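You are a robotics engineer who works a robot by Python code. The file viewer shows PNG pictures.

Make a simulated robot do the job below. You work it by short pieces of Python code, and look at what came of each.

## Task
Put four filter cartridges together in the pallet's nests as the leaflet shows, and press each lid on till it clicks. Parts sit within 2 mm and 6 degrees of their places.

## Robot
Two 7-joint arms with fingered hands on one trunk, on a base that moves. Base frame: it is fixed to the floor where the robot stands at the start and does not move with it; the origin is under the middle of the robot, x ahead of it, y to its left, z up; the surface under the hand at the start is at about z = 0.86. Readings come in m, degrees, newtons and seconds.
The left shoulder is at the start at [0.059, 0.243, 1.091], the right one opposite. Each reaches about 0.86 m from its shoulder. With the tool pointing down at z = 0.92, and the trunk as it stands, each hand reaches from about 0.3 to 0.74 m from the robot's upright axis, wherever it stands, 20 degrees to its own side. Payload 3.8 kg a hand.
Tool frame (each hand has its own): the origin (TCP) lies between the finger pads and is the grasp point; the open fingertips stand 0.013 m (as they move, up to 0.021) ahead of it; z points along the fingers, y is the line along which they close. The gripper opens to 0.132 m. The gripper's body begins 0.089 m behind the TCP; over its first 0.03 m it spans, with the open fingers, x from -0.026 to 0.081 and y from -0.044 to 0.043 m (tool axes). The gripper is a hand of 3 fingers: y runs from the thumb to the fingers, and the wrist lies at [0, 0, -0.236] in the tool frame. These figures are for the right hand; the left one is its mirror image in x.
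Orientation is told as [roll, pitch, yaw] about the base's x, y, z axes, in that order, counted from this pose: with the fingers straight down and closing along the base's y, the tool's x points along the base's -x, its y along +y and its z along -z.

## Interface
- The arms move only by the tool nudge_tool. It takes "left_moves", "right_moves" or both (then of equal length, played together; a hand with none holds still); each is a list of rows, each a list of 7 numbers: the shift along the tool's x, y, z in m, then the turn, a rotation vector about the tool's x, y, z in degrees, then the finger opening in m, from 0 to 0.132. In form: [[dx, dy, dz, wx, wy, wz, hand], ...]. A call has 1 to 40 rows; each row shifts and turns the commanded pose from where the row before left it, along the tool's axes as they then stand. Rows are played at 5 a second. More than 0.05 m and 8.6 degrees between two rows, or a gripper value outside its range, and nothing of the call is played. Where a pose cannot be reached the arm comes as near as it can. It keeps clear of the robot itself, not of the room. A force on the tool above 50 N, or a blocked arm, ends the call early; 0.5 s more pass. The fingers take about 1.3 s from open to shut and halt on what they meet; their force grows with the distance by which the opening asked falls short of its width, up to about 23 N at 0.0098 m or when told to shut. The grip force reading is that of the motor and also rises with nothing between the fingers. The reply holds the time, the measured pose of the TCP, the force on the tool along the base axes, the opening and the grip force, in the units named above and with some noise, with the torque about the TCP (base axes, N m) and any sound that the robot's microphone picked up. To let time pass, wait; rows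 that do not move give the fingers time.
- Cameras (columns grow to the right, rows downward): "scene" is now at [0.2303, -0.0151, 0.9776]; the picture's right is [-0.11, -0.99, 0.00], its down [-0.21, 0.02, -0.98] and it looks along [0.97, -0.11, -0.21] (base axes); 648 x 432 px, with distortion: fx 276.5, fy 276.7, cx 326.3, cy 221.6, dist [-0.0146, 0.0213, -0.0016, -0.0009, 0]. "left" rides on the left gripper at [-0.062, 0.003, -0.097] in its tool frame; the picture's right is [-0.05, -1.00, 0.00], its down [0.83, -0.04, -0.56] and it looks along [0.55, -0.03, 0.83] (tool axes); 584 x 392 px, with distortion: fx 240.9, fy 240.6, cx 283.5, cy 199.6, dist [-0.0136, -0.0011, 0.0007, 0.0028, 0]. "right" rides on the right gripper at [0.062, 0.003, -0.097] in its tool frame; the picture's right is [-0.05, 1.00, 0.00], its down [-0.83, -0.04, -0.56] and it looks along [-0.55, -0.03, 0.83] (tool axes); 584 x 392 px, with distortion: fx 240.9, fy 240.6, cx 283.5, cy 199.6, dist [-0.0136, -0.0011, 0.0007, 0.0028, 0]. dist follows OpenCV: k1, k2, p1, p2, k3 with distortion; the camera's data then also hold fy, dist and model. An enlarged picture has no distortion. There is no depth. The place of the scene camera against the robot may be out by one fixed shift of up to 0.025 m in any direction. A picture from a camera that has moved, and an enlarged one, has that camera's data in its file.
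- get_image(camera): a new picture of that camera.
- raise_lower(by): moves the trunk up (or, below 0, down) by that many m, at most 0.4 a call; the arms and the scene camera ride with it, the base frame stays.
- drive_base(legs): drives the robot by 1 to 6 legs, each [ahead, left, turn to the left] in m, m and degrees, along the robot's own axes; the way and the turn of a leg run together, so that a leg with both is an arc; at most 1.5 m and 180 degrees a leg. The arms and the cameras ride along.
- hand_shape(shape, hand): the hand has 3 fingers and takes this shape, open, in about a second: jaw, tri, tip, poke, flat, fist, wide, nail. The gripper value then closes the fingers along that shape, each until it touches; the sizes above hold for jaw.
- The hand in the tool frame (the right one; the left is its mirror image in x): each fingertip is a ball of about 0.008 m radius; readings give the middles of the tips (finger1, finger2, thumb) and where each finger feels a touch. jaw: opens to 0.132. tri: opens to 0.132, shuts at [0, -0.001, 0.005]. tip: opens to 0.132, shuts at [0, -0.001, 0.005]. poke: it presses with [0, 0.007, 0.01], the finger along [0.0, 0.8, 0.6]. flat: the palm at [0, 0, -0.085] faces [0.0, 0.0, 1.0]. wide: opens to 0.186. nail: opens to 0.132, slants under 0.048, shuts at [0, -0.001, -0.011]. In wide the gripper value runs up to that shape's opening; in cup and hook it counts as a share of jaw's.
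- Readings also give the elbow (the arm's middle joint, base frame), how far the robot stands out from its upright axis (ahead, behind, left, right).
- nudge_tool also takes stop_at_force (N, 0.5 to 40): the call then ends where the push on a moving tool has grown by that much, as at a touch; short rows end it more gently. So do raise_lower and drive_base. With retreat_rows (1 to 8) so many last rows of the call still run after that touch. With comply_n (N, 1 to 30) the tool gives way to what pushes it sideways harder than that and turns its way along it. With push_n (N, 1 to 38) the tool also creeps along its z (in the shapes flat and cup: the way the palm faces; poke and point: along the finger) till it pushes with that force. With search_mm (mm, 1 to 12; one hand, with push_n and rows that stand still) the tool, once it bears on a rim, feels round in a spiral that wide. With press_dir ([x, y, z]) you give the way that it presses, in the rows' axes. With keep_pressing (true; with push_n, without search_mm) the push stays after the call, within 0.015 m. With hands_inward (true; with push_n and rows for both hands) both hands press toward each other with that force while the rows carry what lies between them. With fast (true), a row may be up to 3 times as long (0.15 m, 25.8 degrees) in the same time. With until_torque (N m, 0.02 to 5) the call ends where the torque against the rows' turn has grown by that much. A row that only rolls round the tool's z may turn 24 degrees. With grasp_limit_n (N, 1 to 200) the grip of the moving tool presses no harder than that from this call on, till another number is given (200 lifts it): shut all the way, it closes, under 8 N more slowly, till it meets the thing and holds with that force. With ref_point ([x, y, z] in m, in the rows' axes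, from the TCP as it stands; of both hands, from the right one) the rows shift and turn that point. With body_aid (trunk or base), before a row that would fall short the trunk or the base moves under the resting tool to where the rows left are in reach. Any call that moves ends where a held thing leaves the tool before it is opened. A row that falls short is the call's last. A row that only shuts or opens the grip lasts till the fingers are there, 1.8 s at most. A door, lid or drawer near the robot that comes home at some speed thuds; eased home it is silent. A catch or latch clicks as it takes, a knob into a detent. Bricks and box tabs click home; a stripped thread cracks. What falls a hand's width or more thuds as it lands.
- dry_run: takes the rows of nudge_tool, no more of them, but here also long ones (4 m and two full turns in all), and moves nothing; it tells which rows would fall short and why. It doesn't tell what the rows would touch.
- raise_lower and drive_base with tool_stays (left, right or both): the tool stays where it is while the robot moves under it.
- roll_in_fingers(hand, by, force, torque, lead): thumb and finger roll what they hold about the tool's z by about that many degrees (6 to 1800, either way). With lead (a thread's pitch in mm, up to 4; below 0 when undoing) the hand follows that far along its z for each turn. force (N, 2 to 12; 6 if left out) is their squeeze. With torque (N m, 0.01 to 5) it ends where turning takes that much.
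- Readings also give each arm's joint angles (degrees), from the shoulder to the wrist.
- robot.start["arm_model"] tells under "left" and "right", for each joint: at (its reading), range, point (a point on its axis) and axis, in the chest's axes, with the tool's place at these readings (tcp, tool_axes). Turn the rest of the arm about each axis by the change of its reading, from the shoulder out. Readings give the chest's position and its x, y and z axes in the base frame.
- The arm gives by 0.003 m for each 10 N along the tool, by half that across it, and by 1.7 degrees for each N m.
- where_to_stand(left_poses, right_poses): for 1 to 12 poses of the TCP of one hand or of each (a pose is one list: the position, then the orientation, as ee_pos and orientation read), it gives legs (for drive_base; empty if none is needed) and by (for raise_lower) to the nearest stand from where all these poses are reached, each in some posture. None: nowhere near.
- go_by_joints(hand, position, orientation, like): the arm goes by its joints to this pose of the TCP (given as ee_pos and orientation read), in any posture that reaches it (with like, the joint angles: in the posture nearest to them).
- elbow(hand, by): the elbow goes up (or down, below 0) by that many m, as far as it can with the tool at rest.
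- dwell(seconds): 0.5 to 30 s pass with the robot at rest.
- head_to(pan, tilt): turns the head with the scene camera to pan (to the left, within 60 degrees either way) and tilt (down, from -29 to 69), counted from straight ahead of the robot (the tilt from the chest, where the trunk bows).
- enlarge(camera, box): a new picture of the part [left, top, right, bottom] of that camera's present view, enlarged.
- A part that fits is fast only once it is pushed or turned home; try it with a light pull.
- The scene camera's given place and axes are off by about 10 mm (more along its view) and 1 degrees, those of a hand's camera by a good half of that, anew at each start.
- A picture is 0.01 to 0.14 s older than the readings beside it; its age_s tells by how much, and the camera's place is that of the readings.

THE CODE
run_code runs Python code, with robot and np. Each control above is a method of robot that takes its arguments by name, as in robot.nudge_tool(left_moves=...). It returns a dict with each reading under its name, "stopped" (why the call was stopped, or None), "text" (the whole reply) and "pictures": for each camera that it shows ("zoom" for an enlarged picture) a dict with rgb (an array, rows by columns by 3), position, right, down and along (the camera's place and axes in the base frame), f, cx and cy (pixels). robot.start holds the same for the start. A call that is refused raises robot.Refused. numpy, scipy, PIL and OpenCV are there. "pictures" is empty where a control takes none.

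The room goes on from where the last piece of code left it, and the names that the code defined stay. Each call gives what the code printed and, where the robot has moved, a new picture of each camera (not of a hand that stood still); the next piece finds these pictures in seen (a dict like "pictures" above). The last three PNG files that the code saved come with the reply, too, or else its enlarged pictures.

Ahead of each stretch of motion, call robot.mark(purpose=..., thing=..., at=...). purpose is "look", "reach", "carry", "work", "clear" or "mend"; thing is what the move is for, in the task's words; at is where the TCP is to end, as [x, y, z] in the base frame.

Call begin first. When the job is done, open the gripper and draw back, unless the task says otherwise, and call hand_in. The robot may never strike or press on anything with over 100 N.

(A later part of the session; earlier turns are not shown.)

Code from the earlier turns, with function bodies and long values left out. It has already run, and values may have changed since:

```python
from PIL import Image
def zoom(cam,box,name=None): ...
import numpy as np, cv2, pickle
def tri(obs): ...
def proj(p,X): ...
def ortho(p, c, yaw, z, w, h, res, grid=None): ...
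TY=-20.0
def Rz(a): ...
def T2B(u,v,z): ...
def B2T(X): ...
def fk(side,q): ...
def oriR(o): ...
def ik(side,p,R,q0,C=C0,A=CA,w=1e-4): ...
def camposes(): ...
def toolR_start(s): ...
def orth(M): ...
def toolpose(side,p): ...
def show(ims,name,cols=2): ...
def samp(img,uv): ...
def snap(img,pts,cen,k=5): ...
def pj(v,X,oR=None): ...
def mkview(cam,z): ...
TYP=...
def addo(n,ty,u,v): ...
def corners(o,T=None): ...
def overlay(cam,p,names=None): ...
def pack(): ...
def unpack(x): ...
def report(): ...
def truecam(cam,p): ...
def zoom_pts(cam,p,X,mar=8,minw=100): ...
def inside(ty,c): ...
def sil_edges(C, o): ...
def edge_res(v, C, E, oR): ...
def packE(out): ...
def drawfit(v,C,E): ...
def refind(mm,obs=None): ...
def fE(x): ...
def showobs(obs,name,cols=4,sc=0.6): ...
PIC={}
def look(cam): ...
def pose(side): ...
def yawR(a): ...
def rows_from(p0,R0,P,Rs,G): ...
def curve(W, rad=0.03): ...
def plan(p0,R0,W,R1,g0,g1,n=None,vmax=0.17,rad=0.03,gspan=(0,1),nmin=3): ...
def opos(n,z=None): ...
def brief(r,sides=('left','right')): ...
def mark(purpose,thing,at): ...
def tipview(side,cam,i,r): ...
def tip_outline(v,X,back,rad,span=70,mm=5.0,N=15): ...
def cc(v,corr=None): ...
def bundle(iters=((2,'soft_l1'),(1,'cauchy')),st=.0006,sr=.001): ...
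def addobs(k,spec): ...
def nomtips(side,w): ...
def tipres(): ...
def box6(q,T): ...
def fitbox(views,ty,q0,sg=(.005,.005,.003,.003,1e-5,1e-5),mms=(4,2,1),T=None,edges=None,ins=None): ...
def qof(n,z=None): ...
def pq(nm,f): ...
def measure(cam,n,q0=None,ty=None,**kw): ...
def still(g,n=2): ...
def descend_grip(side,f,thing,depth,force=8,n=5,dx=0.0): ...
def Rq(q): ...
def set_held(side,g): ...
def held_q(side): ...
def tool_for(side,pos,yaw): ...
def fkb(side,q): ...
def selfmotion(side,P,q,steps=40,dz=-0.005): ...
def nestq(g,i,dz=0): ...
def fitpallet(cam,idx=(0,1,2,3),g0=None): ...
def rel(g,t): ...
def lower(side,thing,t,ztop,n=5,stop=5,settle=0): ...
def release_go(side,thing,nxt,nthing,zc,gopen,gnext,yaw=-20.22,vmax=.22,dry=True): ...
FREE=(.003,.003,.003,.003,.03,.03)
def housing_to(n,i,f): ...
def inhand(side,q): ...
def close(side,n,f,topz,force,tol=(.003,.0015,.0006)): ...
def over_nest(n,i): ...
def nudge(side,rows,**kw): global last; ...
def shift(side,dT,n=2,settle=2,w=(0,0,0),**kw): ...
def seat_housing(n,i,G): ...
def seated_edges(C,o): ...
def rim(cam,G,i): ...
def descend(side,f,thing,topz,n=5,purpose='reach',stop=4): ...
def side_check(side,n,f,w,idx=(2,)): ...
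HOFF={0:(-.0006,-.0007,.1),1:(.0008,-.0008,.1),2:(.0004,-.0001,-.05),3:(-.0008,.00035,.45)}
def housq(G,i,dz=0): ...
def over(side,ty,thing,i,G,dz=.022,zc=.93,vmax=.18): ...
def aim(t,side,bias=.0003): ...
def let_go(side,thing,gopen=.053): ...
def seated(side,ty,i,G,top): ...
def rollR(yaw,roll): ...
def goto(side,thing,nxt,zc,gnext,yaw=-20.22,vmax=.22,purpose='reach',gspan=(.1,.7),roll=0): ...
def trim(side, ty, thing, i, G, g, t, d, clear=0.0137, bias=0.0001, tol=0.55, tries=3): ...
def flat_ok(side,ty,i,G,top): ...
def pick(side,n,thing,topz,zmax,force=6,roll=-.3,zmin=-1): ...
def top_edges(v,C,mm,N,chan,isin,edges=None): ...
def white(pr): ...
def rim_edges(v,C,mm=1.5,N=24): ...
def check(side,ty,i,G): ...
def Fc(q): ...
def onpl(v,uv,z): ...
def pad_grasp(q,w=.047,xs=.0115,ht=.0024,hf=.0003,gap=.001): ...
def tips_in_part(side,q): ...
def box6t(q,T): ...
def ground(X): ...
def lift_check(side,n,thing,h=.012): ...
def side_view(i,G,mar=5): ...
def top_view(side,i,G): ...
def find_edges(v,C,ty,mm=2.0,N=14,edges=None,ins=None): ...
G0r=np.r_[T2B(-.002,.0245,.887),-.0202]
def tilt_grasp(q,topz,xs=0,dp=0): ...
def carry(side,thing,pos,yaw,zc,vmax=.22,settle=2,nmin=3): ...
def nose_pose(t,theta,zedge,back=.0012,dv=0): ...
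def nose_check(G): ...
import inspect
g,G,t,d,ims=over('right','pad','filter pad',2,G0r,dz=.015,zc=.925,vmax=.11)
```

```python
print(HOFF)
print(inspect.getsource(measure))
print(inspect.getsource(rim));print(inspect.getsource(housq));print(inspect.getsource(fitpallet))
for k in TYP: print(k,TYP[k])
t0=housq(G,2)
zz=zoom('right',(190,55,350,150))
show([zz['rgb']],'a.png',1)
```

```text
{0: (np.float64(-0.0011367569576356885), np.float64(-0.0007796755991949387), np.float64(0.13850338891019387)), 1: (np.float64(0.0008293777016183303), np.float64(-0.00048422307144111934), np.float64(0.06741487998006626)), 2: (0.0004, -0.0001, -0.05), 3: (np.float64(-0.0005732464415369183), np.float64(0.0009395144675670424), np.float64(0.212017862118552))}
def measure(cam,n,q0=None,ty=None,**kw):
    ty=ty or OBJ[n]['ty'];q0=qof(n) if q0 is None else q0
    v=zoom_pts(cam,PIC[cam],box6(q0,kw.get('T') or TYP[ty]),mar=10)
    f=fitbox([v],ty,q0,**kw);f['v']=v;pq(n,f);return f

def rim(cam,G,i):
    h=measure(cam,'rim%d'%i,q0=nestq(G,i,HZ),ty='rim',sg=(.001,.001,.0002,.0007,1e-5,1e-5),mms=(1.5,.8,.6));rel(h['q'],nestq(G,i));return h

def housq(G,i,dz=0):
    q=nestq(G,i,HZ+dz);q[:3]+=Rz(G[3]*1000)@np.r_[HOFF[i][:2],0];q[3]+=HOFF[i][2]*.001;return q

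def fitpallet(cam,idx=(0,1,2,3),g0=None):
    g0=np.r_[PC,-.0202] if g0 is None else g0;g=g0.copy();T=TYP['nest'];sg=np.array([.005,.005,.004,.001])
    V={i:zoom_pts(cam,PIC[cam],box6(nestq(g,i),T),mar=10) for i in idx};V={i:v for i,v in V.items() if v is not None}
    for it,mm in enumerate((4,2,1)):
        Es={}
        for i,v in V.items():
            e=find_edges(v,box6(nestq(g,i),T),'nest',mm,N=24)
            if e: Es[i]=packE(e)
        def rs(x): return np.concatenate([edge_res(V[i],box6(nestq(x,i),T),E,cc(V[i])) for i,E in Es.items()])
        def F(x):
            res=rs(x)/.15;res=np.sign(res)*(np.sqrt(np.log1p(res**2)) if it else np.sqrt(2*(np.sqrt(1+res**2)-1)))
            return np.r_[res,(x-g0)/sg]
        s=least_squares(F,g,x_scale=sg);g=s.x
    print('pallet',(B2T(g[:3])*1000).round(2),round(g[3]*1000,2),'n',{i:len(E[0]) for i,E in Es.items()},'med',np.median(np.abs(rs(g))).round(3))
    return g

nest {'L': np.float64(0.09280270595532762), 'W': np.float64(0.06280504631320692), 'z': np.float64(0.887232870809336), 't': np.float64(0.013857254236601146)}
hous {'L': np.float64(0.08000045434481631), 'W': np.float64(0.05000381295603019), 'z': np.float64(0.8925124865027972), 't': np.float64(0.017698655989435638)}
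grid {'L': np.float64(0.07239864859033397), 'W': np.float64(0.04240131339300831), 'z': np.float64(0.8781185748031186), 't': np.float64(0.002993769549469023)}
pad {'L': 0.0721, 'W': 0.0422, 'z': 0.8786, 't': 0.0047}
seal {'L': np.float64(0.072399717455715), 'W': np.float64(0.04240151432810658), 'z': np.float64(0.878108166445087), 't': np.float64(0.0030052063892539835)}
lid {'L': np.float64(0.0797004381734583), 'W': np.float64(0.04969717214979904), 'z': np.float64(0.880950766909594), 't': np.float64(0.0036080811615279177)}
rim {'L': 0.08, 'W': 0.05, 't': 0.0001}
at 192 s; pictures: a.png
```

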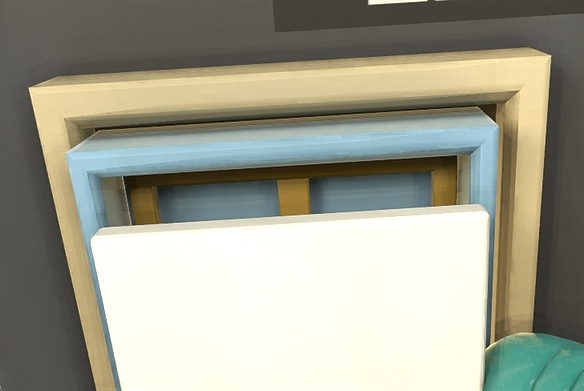

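```python
def bp(v,px,z):
    r=v['along']+np.array(v['right'])*(px[0]-v['cx'])/v['f']+np.array(v['down'])*(px[1]-v['cy'])/v['f']
    p=np.array(v['position']);return p+r*(z-p[2])/r[2]
print(zz.keys())
t0=housq(G,2)
for px in [(67,153),(498,125)]:
    P=bp(zz,px,t0[2]);print(((P-t0[:3])@Rz(t0[3]*1000)*1000).round(2))
n0=nestq(G,2)
for px in [(29,87),(551,55)]:
    P=bp(zz,px,n0[2]);print(((P-n0[:3])@Rz(n0[3]*1000)*1000).round(2))
```

```text
dict_keys(['position', 'right', 'down', 'along', 'f', 'cx', 'cy', 'age_s', 'rgb'])
[-45.63 -30.44   0.  ]
[-45.58  20.82   0.  ]
[-51.65 -36.21   0.  ]
[-51.2   28.43   0.  ]
at 192 s; pictures: none, as the robot has not moved
```

```python
def corners_view(side,q,T,which,mar=8):
    B=box6(q,T);return zoom_pts(side,PIC[side],B[which],mar=mar)
B=box6(t0,TYP['rim']);print((B-t0[:3])@Rz(TY))
```

```text
[[ 0.0401  0.0248  0.    ]
 [-0.0399  0.0252  0.    ]
 [-0.0401 -0.0248  0.    ]
 [ 0.0399 -0.0252  0.    ]
 [ 0.0401  0.0248 -0.0001]
 [-0.0399  0.0252 -0.0001]
 [-0.0401 -0.0248 -0.0001]
 [ 0.0399 -0.0252 -0.0001]]
at 192 s; pictures: none, as the robot has not moved
```

```python
v=zoom_pts('right',PIC['right'],box6(t0,TYP['rim'])[[1,2]],mar=18)
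im=v['rgb'].copy();im=cv2.resize(im,None,fx=2,fy=2,interpolation=cv2.INTER_CUBIC)
for q,c,T in [(t0,(255,0,0),TYP['rim']),(t,(0,255,0),TYP['rim']),(nestq(G,2),(255,0,255),TYP['nest'])]:
    uv=proj(v,box6(q,T)[:4])
    cv2.polylines(im,[np.round((uv*2+.5)*16).astype(np.int32)],True,c,1,cv2.LINE_AA,4)
Image.fromarray(im).save('a.png')
```

```text
at 192 s; pictures: a.png
```

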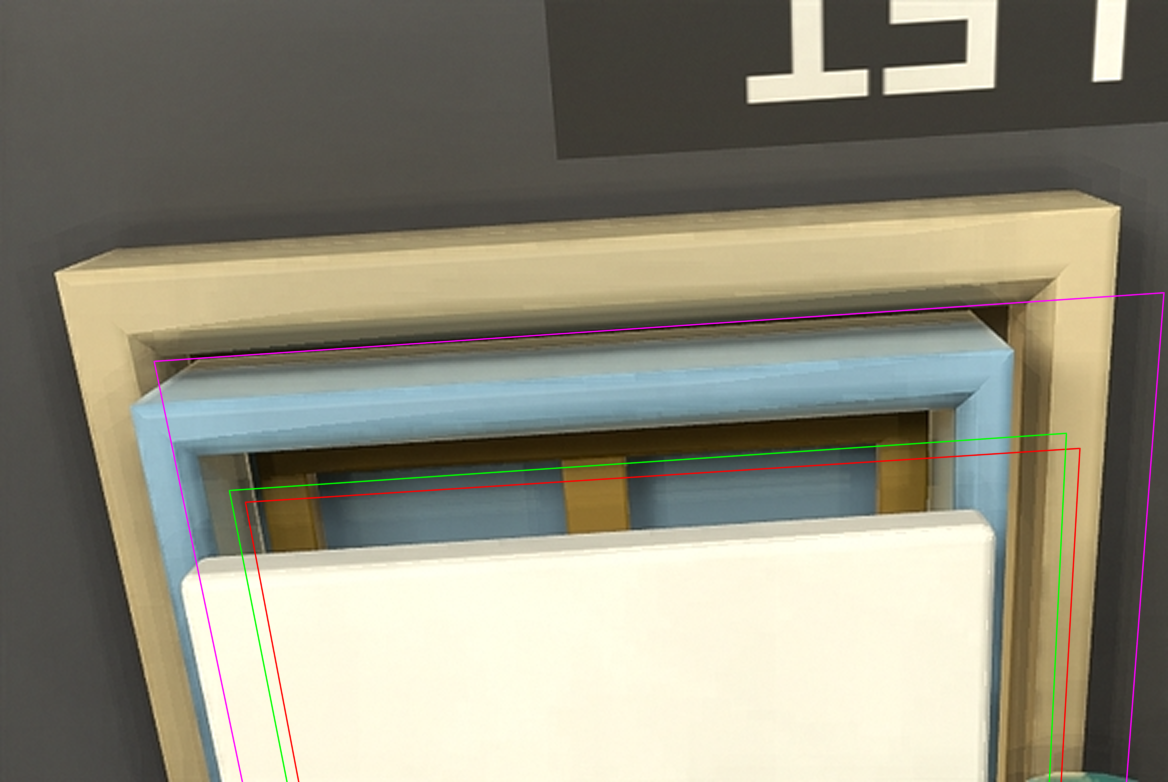

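```python
def overlay(v,items,name='a.png',s=2):
    im=cv2.resize(v['rgb'].copy(),None,fx=s,fy=s,interpolation=cv2.INTER_CUBIC)
    for q,c,T in items:
        uv=proj(cc(v),box6(q,T)[:4])
        cv2.polylines(im,[np.round((uv*s+(s-1)/2)*16).astype(np.int32)],True,c,1,cv2.LINE_AA,4)
    if name: Image.fromarray(im).save(name)
    return im
_=overlay(v,[(t0,(255,0,0),TYP['rim']),(t,(0,255,0),TYP['rim']),(nestq(G,2),(255,0,255),TYP['nest'])])
```

```text
Traceback (most recent call last):
  File "code114", line 8, in <module>
    _=overlay(v,[(t0,(255,0,0),TYP['rim']),(t,(0,255,0),TYP['rim']),(nestq(G,2),(255,0,255),TYP['nest'])])
  File "code114", line 4, in overlay
    uv=proj(cc(v),box6(q,T)[:4])
  File "code6", line 4, in proj
    c=(X-np.array(p['position']))@camR(p).T
                  ~^^^^^^^^^^^^
TypeError: tuple indices must be integers or slices, not str
at 192 s; pictures: none, as the robot has not moved
```

```python
def overlay(v,items,name='a.png',s=2):
    im=cv2.resize(v['rgb'].copy(),None,fx=s,fy=s,interpolation=cv2.INTER_CUBIC)
    for q,c,T in items:
        uv=pj(v,box6(q,T)[:4],cc(v))
        cv2.polylines(im,[np.round((uv*s+(s-1)/2)*16).astype(np.int32)],True,c,1,cv2.LINE_AA,4)
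    if name: Image.fromarray(im).save(name)
    return im
_=overlay(v,[(t0,(255,0,0),TYP['rim']),(t,(0,255,0),TYP['rim']),(nestq(G,2),(255,0,255),TYP['nest'])])
```

```text
at 192 s; pictures: a.png
```

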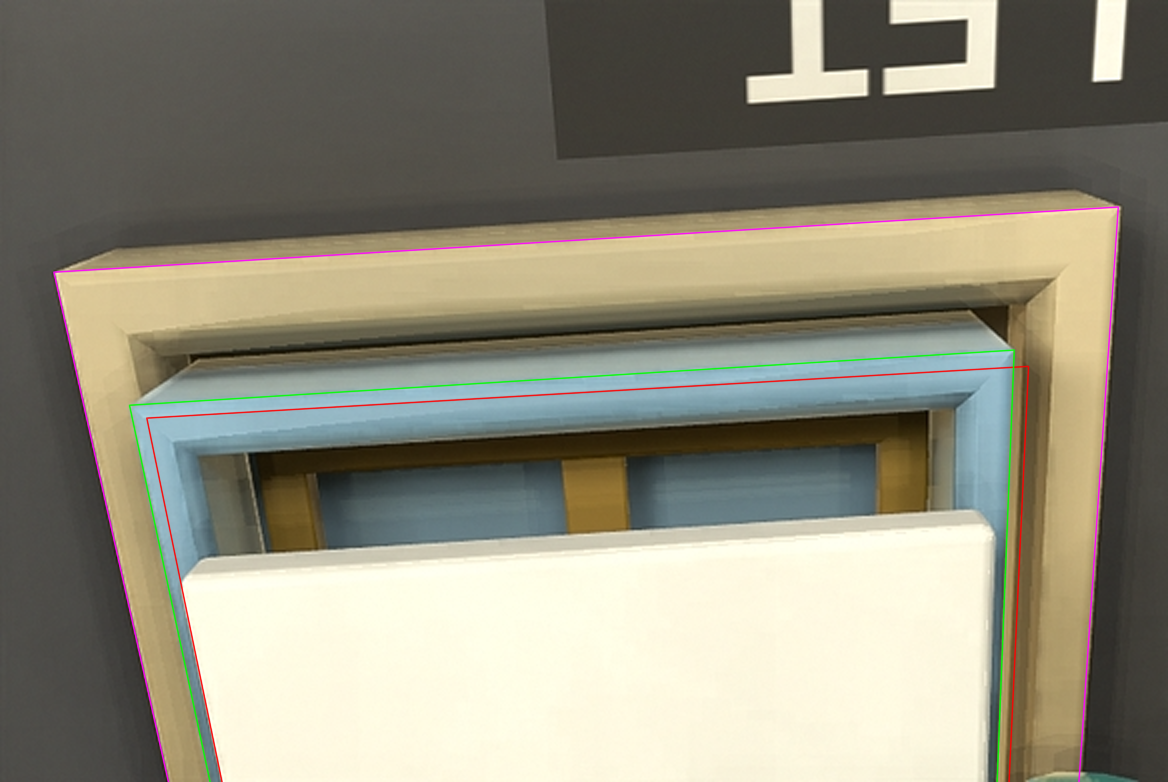

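```python
def upd_hoff(i,G,t):
    n=nestq(G,i);dd=(t[:3]-n[:3])@Rz(G[3]*1000);HOFF[i]=(float(dd[0]),float(dd[1]),float((t[3]-n[3])*1000));print('HOFF',i,np.round(np.array(HOFF[i])*[1000,1000,1],2))
upd_hoff(2,G,t)
g,G,t,d,ok=trim('right','pad','filter pad',2,G,g,t,d,clear=.0146,tol=.75)
print(ok)
if ok:
    let_go('right','filter pad');
    show([side_view(2,G),top_view('right',2,G)],'a.png',2)
```

```text
HOFF 2 [-0.39 -0.81  0.14]
   [meas-cmd] [-0.46 -1.65 -0.15] [-0.36  0.08  0.12]
  F [0.6, 0.2, 0.4] None
pad uvz [-57.05 -25.08 909.67] yaw -20.05 tilt [-0.34 -0.28] sd [0.04 0.03 0.09 0.07] n 82 med 0.008
  in-hand change [ 0.07 -0.01 -0.03] 0.0 [-0.03 -0.01]
pallet [ -3.79  22.31 885.71] -20.23 n {0: 53, 1: 24, 2: 58, 3: 41} med 0.036
rim2 uvz [-58.48 -26.15 895.06] yaw -19.94 tilt [ 0. -0.] sd [0.1  0.15 0.09 0.23] n 12 med 0.081
  rim vs stored [-0.1   0.13 -0.05]
rel mm [ 1.44  1.07 14.64] yaw -0.1 tilt [-0.31 -0.27]
   [meas-cmd] [ 0.29 -0.13  0.2 ] [-0.3   0.08  0.18]
  F [0.3, 0.3, -0.5] None
pad uvz [-57.72 -24.51 908.49] yaw -19.96 tilt [-0.23 -0.35] sd [0.04 0.03 0.09 0.07] n 80 med 0.008
  in-hand change [ 0.07 -0.01 -0.  ] 0.02 [ 0.02 -0.08]
pallet [ -2.93  23.9  886.55] -20.2 n {0: 53, 1: 24, 2: 61, 3: 40} med 0.042
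rim2 uvz [-57.54 -25.03 895.91] yaw -19.92 tilt [ 0. -0.] sd [0.07 0.07 0.1  0.12] n 16 med 0.052
  rim vs stored [-0.05 -0.31 -0.04]
rel mm [-0.19  0.52 12.58] yaw -0.04 tilt [-0.25 -0.27]
True
   [meas-cmd] [ 0.15 -0.04  0.19] [-0.3   0.09  0.2 ]
at 194 s; pictures: scene, right, a.png
```

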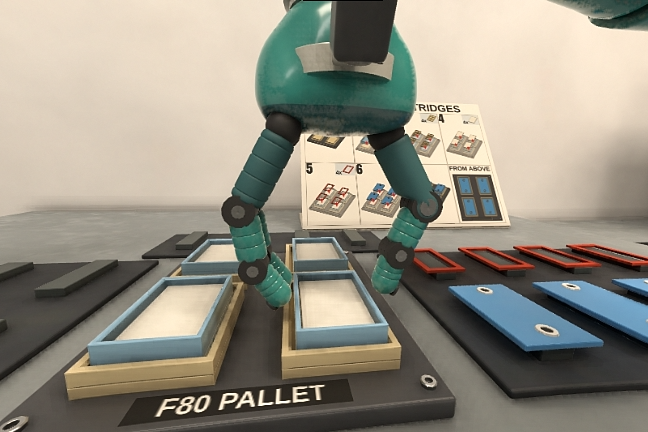

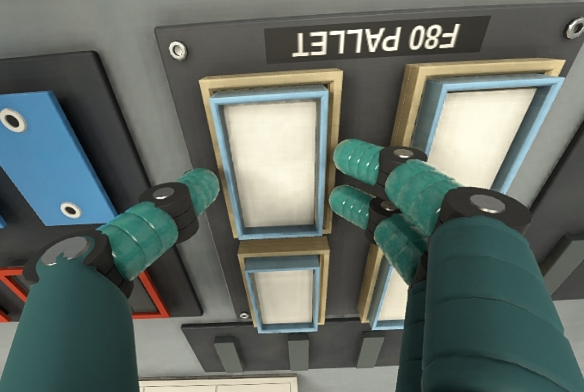

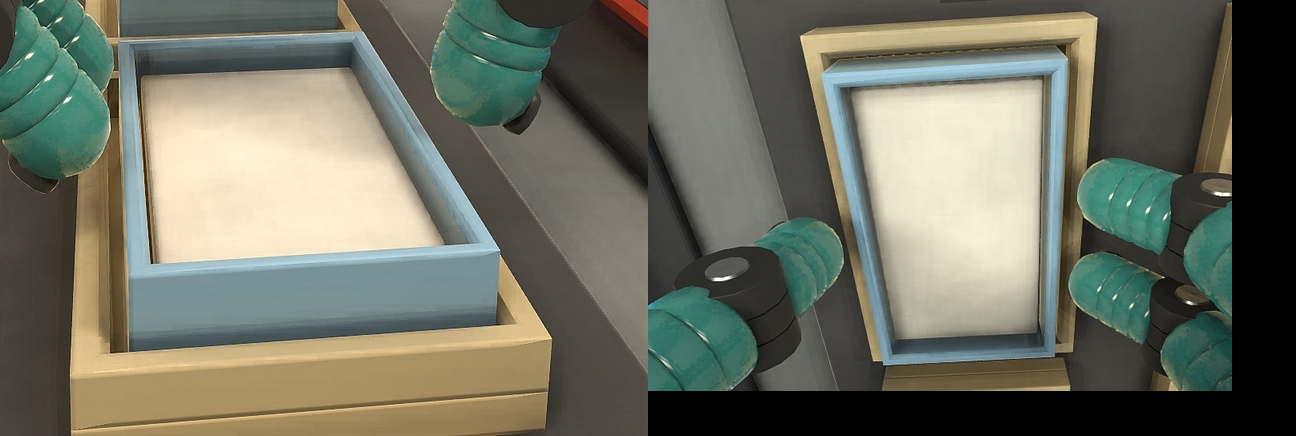

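```python
goto('right','seal',opos('seal0',.908),.925,.053,roll=-.3)
f=measure('right','seal0')
show(f['ims']+[zoom('scene',(300,95,510,235))['rgb']],'a.png',2)
```

```text
[meas-cmd] [ 3.23 -0.74 -0.48] [0.01 0.4  0.37]
seal0 uvz [  58.58 -156.97  878.59] yaw -19.92 tilt [-0.  0.] sd [0.03 0.03 0.07 0.07] n 96 med 0.063
at 196 s; pictures: scene, right, a.png
```

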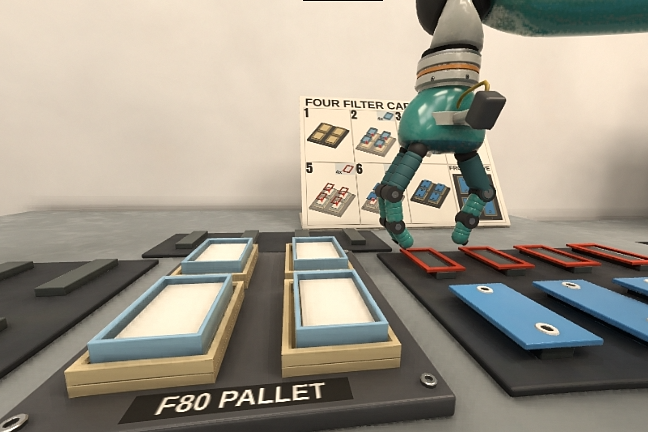

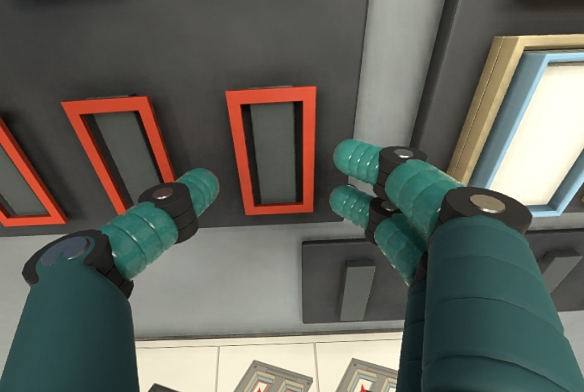

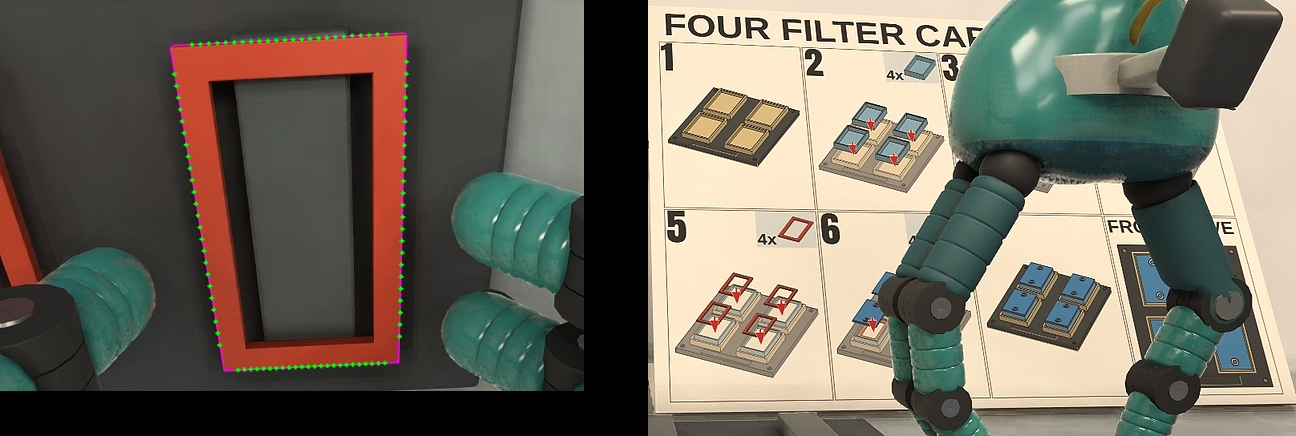

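```python
g=pick('right','seal0','seal',.0037,.0042,zmin=.0026)
show(g['ims']+[zoom_pts('scene',PIC['scene'],box6(g['q'],TYP['seal']),mar=14)['rgb']],'a.png',2)
```

```text
seal0 uvz [  58.58 -156.97  878.59] yaw -19.92 tilt [-0.  0.] sd [0.03 0.03 0.07 0.07] n 96 med 0.063
   [meas-cmd] [ 0.54  0.05 -1.77] [0.17 0.2  0.17]
  F -0.6 None None
seal0 uvz [  56.93 -156.94  876.36] yaw -20.15 tilt [-0.04  0.2 ] sd [0.04 0.03 0.08 0.06] n 96 med 0.02
  before closing [-0.85 -0.8   4.63] [0.5  0.4  0.04]
  corrected [ 0.     -1.2048  0.9319]
   [meas-cmd] [-0.02  1.09  0.34] [0.2  0.14 0.19]
t 198.6 stopped None
right [0.6393, -0.1307, 0.8823] [0.4, -0.4, -20.2] F [0.3, 0.1, 0.4] w 0.0379 gf 5.6 tips [[0.0119, 0.0271, 0.0053], [-0.012, 0.0288, 0.005], [0.0009, -0.0283, 0.0053]] q [94.2, 59.7, -59.3, 100.6, 87.3, -95.4, -28.7]
  > right_touch: [[0.0107, 0.0209, 0.0058], [-0.0121, 0.0213, 0.0049], [0.0002, -0.0214, 0.0052]]
  > right joints allow a turn about the tool's z of: [200.0, -140.0]
seal0 uvz [  56.62 -156.69  878.34] yaw -19.85 tilt [0.05 0.25] sd [0.04 0.04 0.1  0.07] n 87 med 0.02
in hand mm [-1.09 -0.39  3.83] rot [ 0.45  0.52 -0.25]
at 199 s; pictures: scene, right, a.png
```

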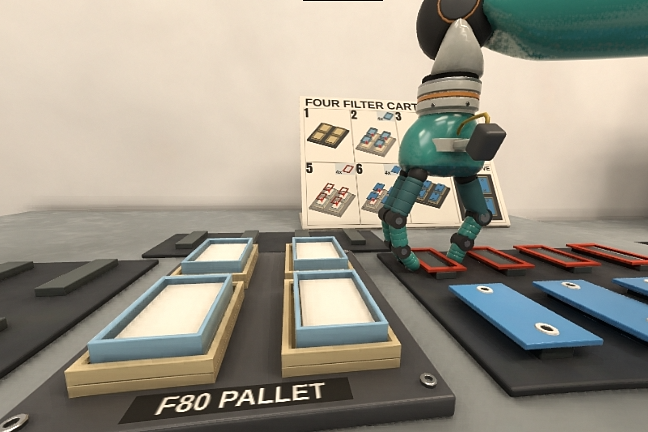

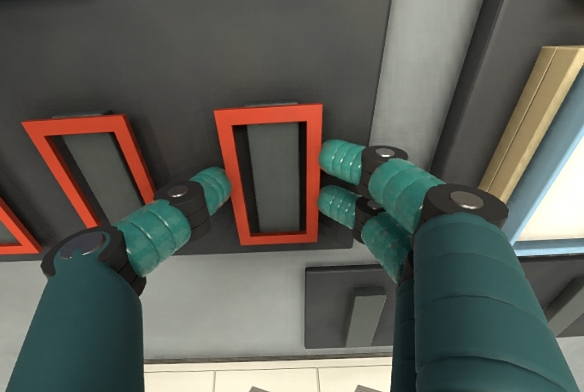

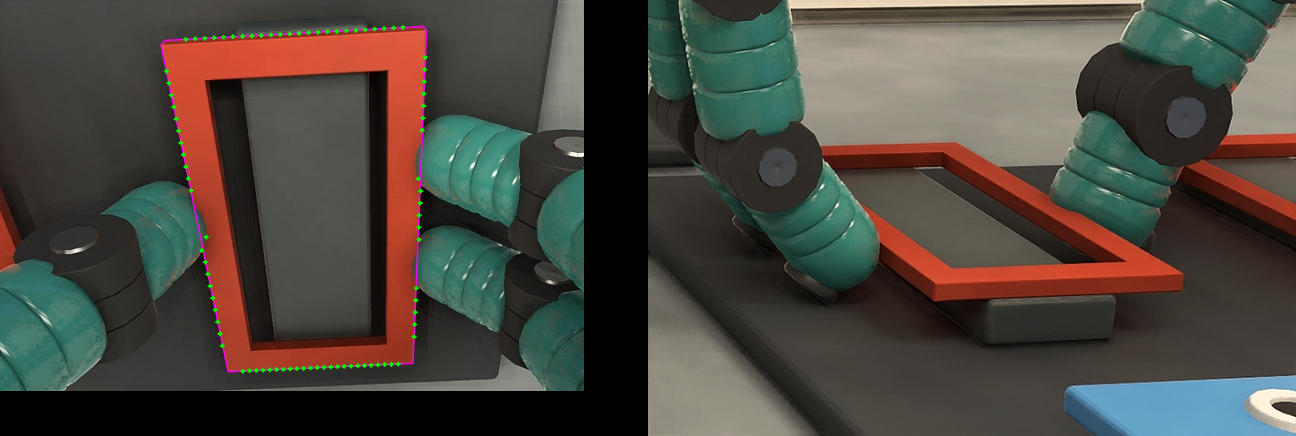

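```python
g,G,t,d,ims=over('right','seal','seal',1,G0r,dz=.013,zc=.925,vmax=.11)
show(ims,'a.png',2)
```

```text
[meas-cmd] [-0.2   0.95 -0.76] [ 0.08 -0.    0.38]
t 202.9 stopped None
right [0.7155, 0.0854, 0.9096] [0.3, -0.7, -20.1] F [0.0, 0.2, 0.0] w 0.0386 gf 5.8 tips [[0.0119, 0.0272, 0.0045], [-0.0125, 0.0267, 0.0054], [-0.0002, -0.0282, 0.0041]] q [109.4, 25.2, -63.6, 77.1, 84.5, -98.7, -15.6]
  > left_mean force: [0.19, 0.17, 0.17]
  > right_mean force: [-0.06, 0.39, -0.57]
  > right_touch: [[0.0116, 0.0207, 0.0053], [-0.0114, 0.0216, 0.0061], [-0.0005, -0.0214, 0.0036]]
  > right joints allow a turn about the tool's z of: [190.0, -150.0]
at-target mm [ 0.483 -0.014 -1.913] [-0.17 -0.09  0.19]
seal uvz [ 53.59  72.2  908.24] yaw -19.98 tilt [-0.65  0.07] sd [0.04 0.04 0.1  0.07] n 83 med 0.008
  in-hand change [0.1  0.4  0.75] -0.04 [-0.53  0.22]
pallet [ -3.05  24.27 887.28] -20.16 n {0: 47, 1: 59, 2: 24, 3: 30} med 0.096
rim1 uvz [ 52.42  71.33 896.56] yaw -20.05 tilt [0. 0.] sd [0.03 0.05 0.09 0.08] n 55 med 0.057
  rim vs stored [ 0.52 -0.3  -0.12]
rel mm [ 1.16  0.87 10.93] yaw 0.07 tilt [-0.12 -0.15]
at 203 s; pictures: scene, right, a.png
```

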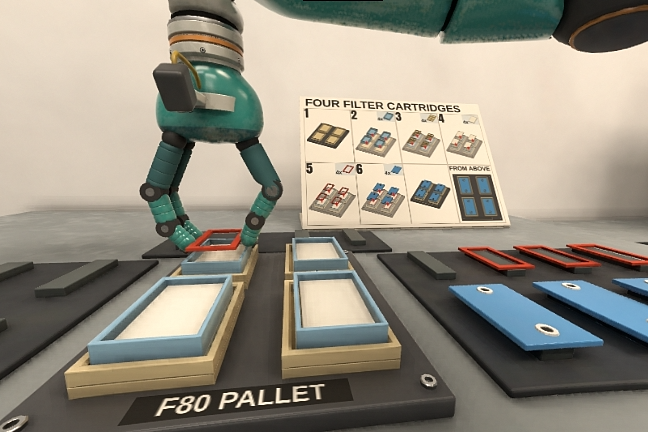

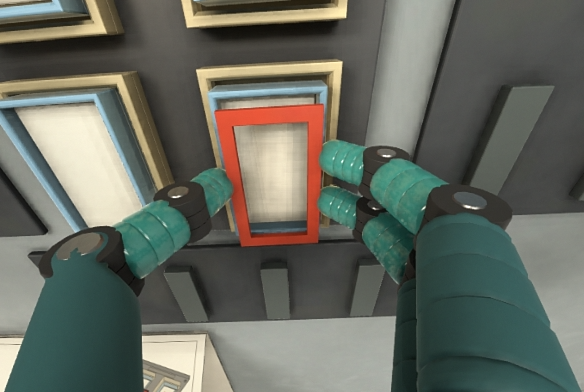

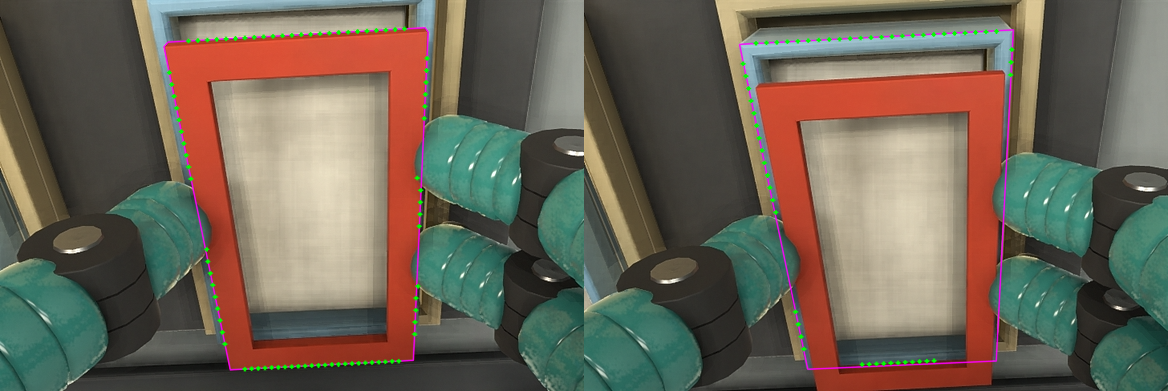

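```python
upd_hoff(1,G,t)
g2=measure('right','seal',q0=held_q('right'),ty='seal',sg=(.002,.002,.002,.002,.02,.02),mms=(2,1,.7));set_held('right',g2);d=rel(g2['q'],t);g=g2
g,G,t,d,ok=trim('right','seal','seal',1,G,g,t,d,clear=.0146,tol=.75)
print(ok)
if ok:
    let_go('right','seal');
    show([side_view(1,G),top_view('right',1,G)],'a.png',2)
```

```text
HOFF 1 [ 1.35 -0.79  0.1 ]
seal uvz [ 53.59  72.21 908.24] yaw -19.98 tilt [-0.66  0.07] sd [0.04 0.04 0.1  0.07] n 83 med 0.008
in hand mm [-1.19  0.02  3.08] rot [ 0.98  0.73 -0.21]
rel mm [ 1.16  0.88 11.68] yaw 0.07 tilt [-0.66  0.07]
   [meas-cmd] [-0.64 -0.48 -1.53] [ 0.15 -0.03  0.26]
  F [0.2, 0.2, 0.4] None
seal uvz [ 52.02  70.03 907.41] yaw -20.08 tilt [-0.54 -0.04] sd [0.04 0.04 0.1  0.07] n 83 med 0.009
  in-hand change [ 0.03  0.02 -0.06] 0.01 [ 0.04 -0.09]
pallet [ -3.55  23.2  886.39] -20.27 n {0: 47, 1: 62, 2: 25, 3: 30} med 0.067
rim1 uvz [ 52.03  69.96 895.77] yaw -20.37 tilt [-0. -0.] sd [0.04 0.07 0.09 0.1 ] n 32 med 0.012
  rim vs stored [ 0.02 -0.19 -0.01]
rel mm [-0.02  0.07 11.7 ] yaw 0.28 tilt [-0.59  0.04]
True
   [meas-cmd] [-0.58 -0.35 -1.43] [ 0.15 -0.03  0.27]
at 205 s; pictures: scene, right, a.png
```

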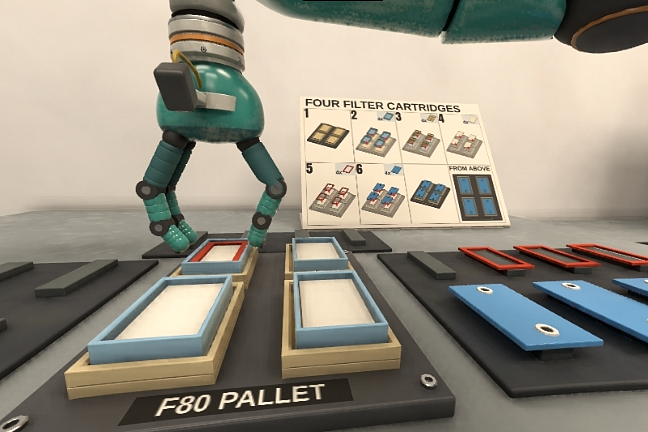

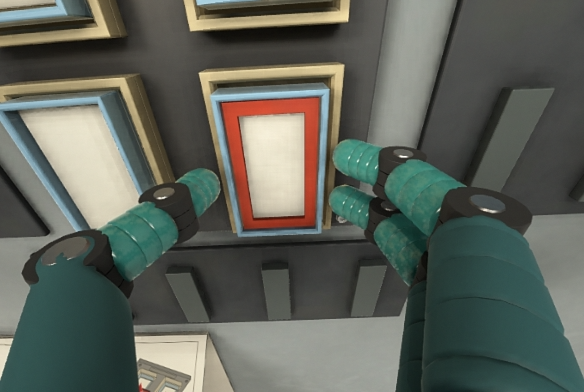

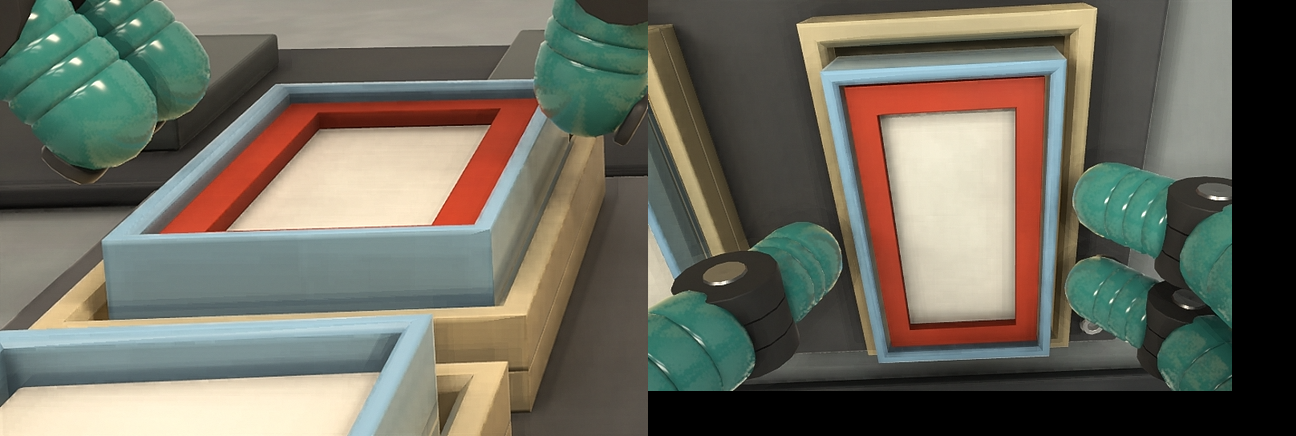

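```python
def seal_depth(i,G):
    t=housq(G,i);q=t.copy();q[2]-=.003
    g=measure('right','seal in',q0=q,ty='seal',sg=(.002,.002,.004,.002,.1,.1),mms=(2,1,.7),edges=[(0,1),(2,3),(3,0),(1,2)]);rel(g['q'],t);return g
try: sd_=seal_depth(1,G)
except Exception as e: print(e)
goto('right','seal',opos('seal1',.908),.925,.053,roll=-.3)
g=pick('right','seal1','seal',.0037,.0042,zmin=.0026)
show(sd_['ims']+g['ims']+[zoom_pts('scene',PIC['scene'],box6(g['q'],TYP['seal']),mar=14)['rgb']],'a.png',2)
```

```text
seal in uvz [ 51.59  70.09 893.48] yaw -20.1 tilt [ 0.18 -0.21] sd [0.04 0.03 0.1  0.07] n 96 med 0.014
rel mm [-0.43 -0.06 -2.3 ] yaw 0.06 tilt [ 0.18 -0.21]
   [meas-cmd] [-0.86 -0.49 -0.72] [ 0.16 -0.14 -0.01]
seal1 uvz [  57.65 -237.08  877.53] yaw -20.15 tilt [-0.  0.] sd [0.03 0.03 0.07 0.06] n 96 med 0.045
   [meas-cmd] [-0.73 -0.69 -0.43] [0.27 0.3  0.08]
  F 0.7 None None
seal1 uvz [  56.47 -236.83  877.74] yaw -20.23 tilt [-0.01  0.16] sd [0.03 0.03 0.08 0.06] n 96 med 0.022
  before closing [1.22 0.5  3.79] [ 0.42 -0.28  0.17]
   [meas-cmd] [-0.55 -1.   -0.19] [0.27 0.25 0.05]
t 210.5 stopped None
right [0.6132, -0.2064, 0.8813] [0.3, 0.4, -20.1] F [-0.2, 0.2, 0.5] w 0.0385 gf 5.7 tips [[0.0125, 0.028, 0.0047], [-0.0119, 0.0283, 0.0052], [0.0001, -0.0277, 0.0033]] q [89.1, 69.4, -56.9, 100.2, 89.2, -94.0, -39.3]
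  > left_mean force: [-0.14, 0.12, -0.08]
  > right_mean force: [0.03, 0.28, 0.04]
  > right_touch: [[0.0122, 0.0211, 0.0052], [-0.0124, 0.0216, 0.0055], [0.0001, -0.0209, 0.003]]
  > right joints allow a turn about the tool's z of: [210.0, -130.0]
seal1 uvz [  56.77 -237.65  878.22] yaw -20.09 tilt [0.08 0.06] sd [0.04 0.04 0.1  0.07] n 86 med 0.019
in hand mm [ 1.09 -0.01  3.55] rot [ 0.32 -0.33  0.  ]
at 210 s; pictures: scene, right, a.png
```

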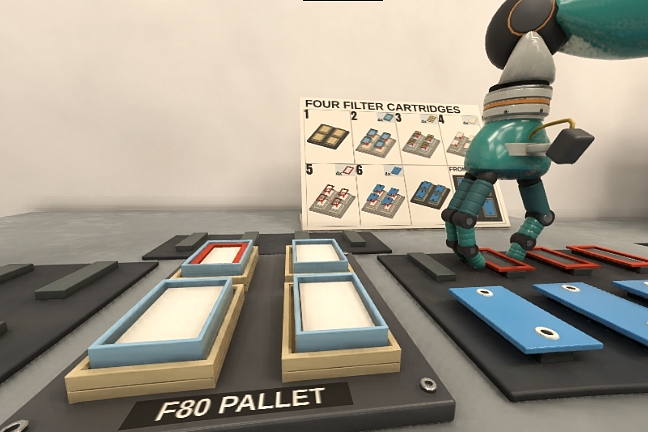

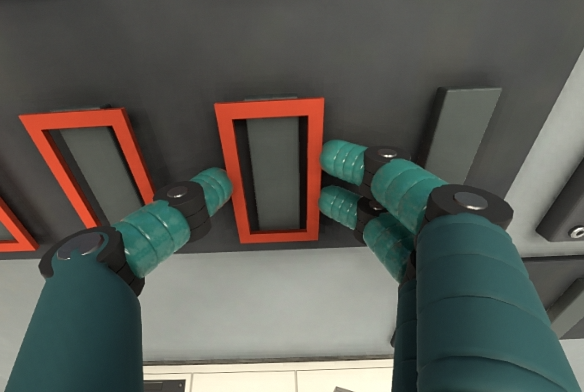

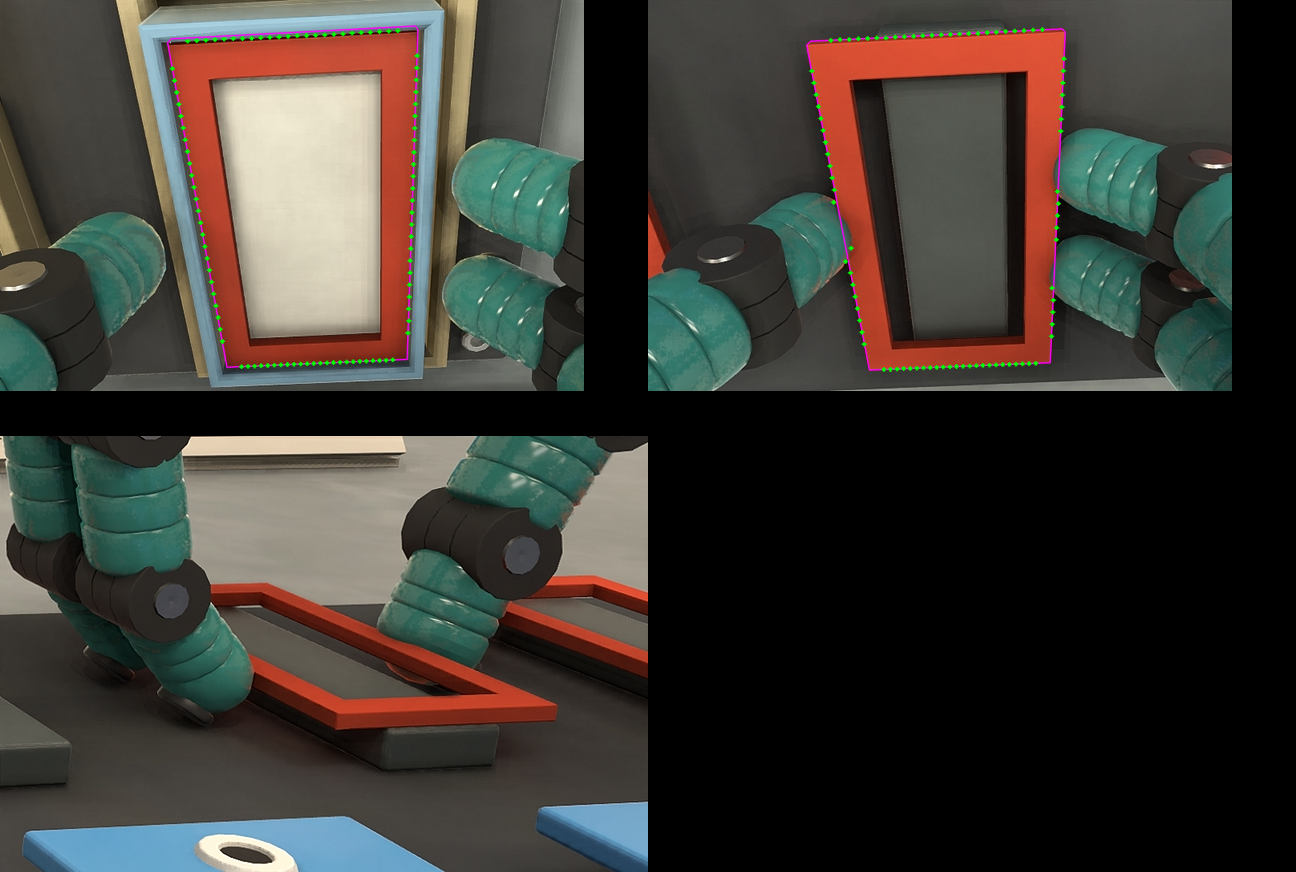

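```python
print(B2T(G0r[:3])*1000,G0r[3]*1000)
G0r=np.r_[T2B(-.0033,.0235,.8865),-.0202]
def check(side,ty,i,G):
    hq=held_q(side)
    g=measure(side,ty,q0=hq,ty=ty,sg=(.002,.002,.002,.002,.02,.02),mms=(2,1,.7))
    dd=(g['q']-hq)*1000;print('  in-hand change',(dd[:3]@Rz(TY)).round(2),dd[3].round(2),np.degrees(dd[4:]/1000).round(2))
    if np.abs(dd[:4]).max()>.3 and g['med']<.05 and g['n']>50: set_held(side,g)
    else: g['q'][2]=hq[2];g['q'][4:]=hq[4:]
    G=fitpallet(side,g0=G);t=housq(G,i)
    try:
        h=measure(side,'rim%d'%i,q0=t,ty='rim',sg=(.0003,.0003,.0001,.0003,1e-5,1e-5),mms=(1.2,.7,.6));print('  rim vs stored',((h['q'][:3]-t[:3])@Rz(TY)*1000).round(2));ims=g['ims']+h['ims']
        t=h['q']
    except Exception as ex: print('rim',ex);ims=g['ims']
    d=rel(g['q'],t);return g,G,t,d,ims
g,G,t,d,ims=over('right','seal','seal',3,G0r,dz=.0135,zc=.925,vmax=.12)
show(ims,'a.png',2)
```

```text
[ -2.   24.5 887. ] -20.2
   [meas-cmd] [ 0.27 -0.78 -0.43] [ 0.3   0.34 -0.05]
t 215.8 stopped None
right [0.6128, 0.1225, 0.9096] [0.4, 0.4, -20.0] F [-0.7, 0.7, -0.3] w 0.0383 gf 5.6 tips [[0.0122, 0.0275, 0.005], [-0.0119, 0.0273, 0.0054], [0.0001, -0.0277, 0.0033]] q [108.0, 28.3, -64.2, 101.0, 89.0, -99.2, 5.3]
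  > left_mean force: [-0.12, -0.32, 0.03]
  > right_mean force: [-0.09, -0.4, 0.22]
  > right_touch: [[0.0118, 0.0209, 0.0046], [-0.0121, 0.0209, 0.0049], [0.0003, -0.0211, 0.0043]]
  > right joints allow a turn about the tool's z of: [160.0, -170.0]
at-target mm [ 0.9797  0.4654 -2.2085] [ 0.06  0.07 -0.1 ]
seal uvz [-56.65  73.23 907.27] yaw -20.12 tilt [-0.67  0.14] sd [0.03 0.03 0.09 0.07] n 85 med 0.008
  in-hand change [0.07 0.14 0.08] -0.03 [-0.7   0.05]
pallet [ -1.94  23.72 887.57] -20.24 n {0: 23, 1: 56, 2: 47, 3: 57} med 0.03
rim3 uvz [-56.53  72.38 896.86] yaw -19.72 tilt [ 0. -0.] sd [0.04 0.05 0.09 0.08] n 39 med 0.033
  rim vs stored [-0.22 -0.51 -0.11]
rel mm [-0.12  0.85 10.33] yaw -0.4 tilt [0.03 0.09]
at 216 s; pictures: scene, right, a.png
```

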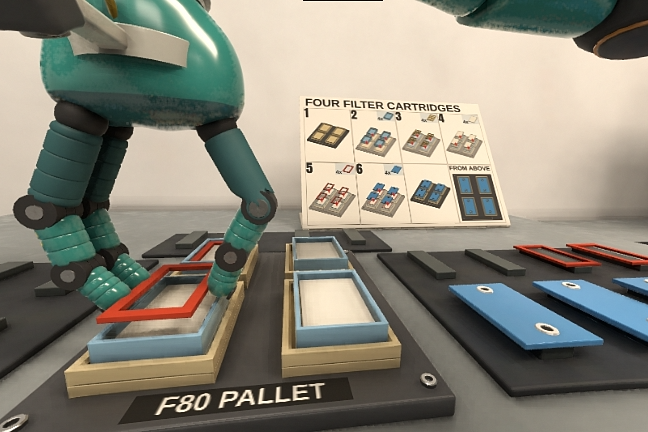

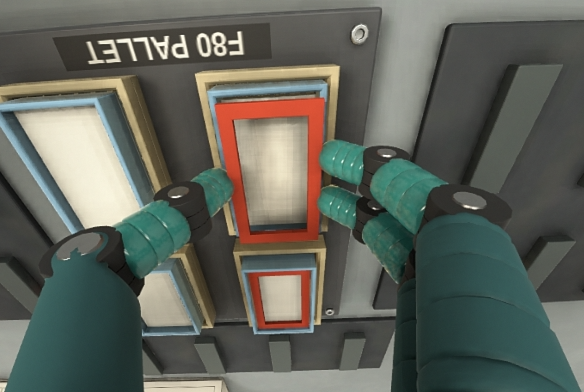

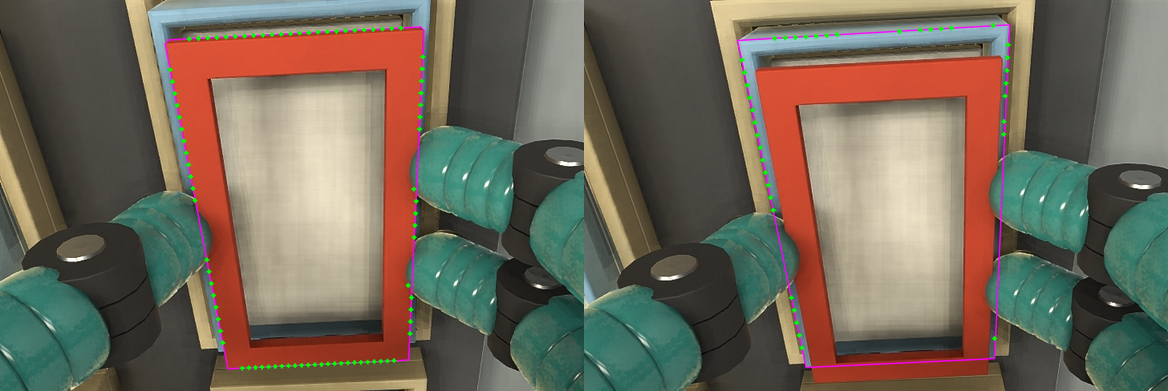

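```python
upd_hoff(3,G,t)
g,G,t,d,ok=trim('right','seal','seal',3,G,g,t,d,clear=.0144,tol=.65)
print(ok)
if ok:
    let_go('right','seal');G=fitpallet('right',g0=G);sd_=seal_depth(3,G)
    show([side_view(3,G),top_view('right',3,G)],'a.png',2)
```

```text
HOFF 3 [-0.79  0.43  0.52]
   [meas-cmd] [-0.32  0.16 -0.82] [0.36 0.23 0.06]
  F [-0.1, -0.1, 0.1] None
seal uvz [-57.12  73.41 906.89] yaw -19.62 tilt [-0.65  0.  ] sd [0.04 0.03 0.09 0.07] n 84 med 0.006
  in-hand change [0.07 0.14 0.08] -0.04 [-0.74  0.03]
pallet [ -2.46  24.07 887.14] -20.26 n {0: 10, 1: 56, 2: 47, 3: 56} med 0.045
rim3 uvz [-57.1   72.71 896.4 ] yaw -19.69 tilt [ 0. -0.] sd [0.03 0.05 0.09 0.08] n 47 med 0.042
  rim vs stored [-0.07 -0.03 -0.14]
rel mm [-0.01  0.7  10.41] yaw 0.06 tilt [ 0.09 -0.03]
True
   [meas-cmd] [-0.35  0.23 -0.82] [0.36 0.23 0.04]
pallet [ -2.46  24.06 886.97] -20.24 n {0: 26, 1: 79, 2: 46, 3: 67} med 0.04
seal in uvz [-57.66  73.52 894.23] yaw -19.82 tilt [ 0.05 -0.07] sd [0.04 0.03 0.1  0.07] n 96 med 0.01
rel mm [-0.61  0.8  -2.15] yaw -0.1 tilt [ 0.05 -0.07]
at 218 s; pictures: scene, right, a.png
```

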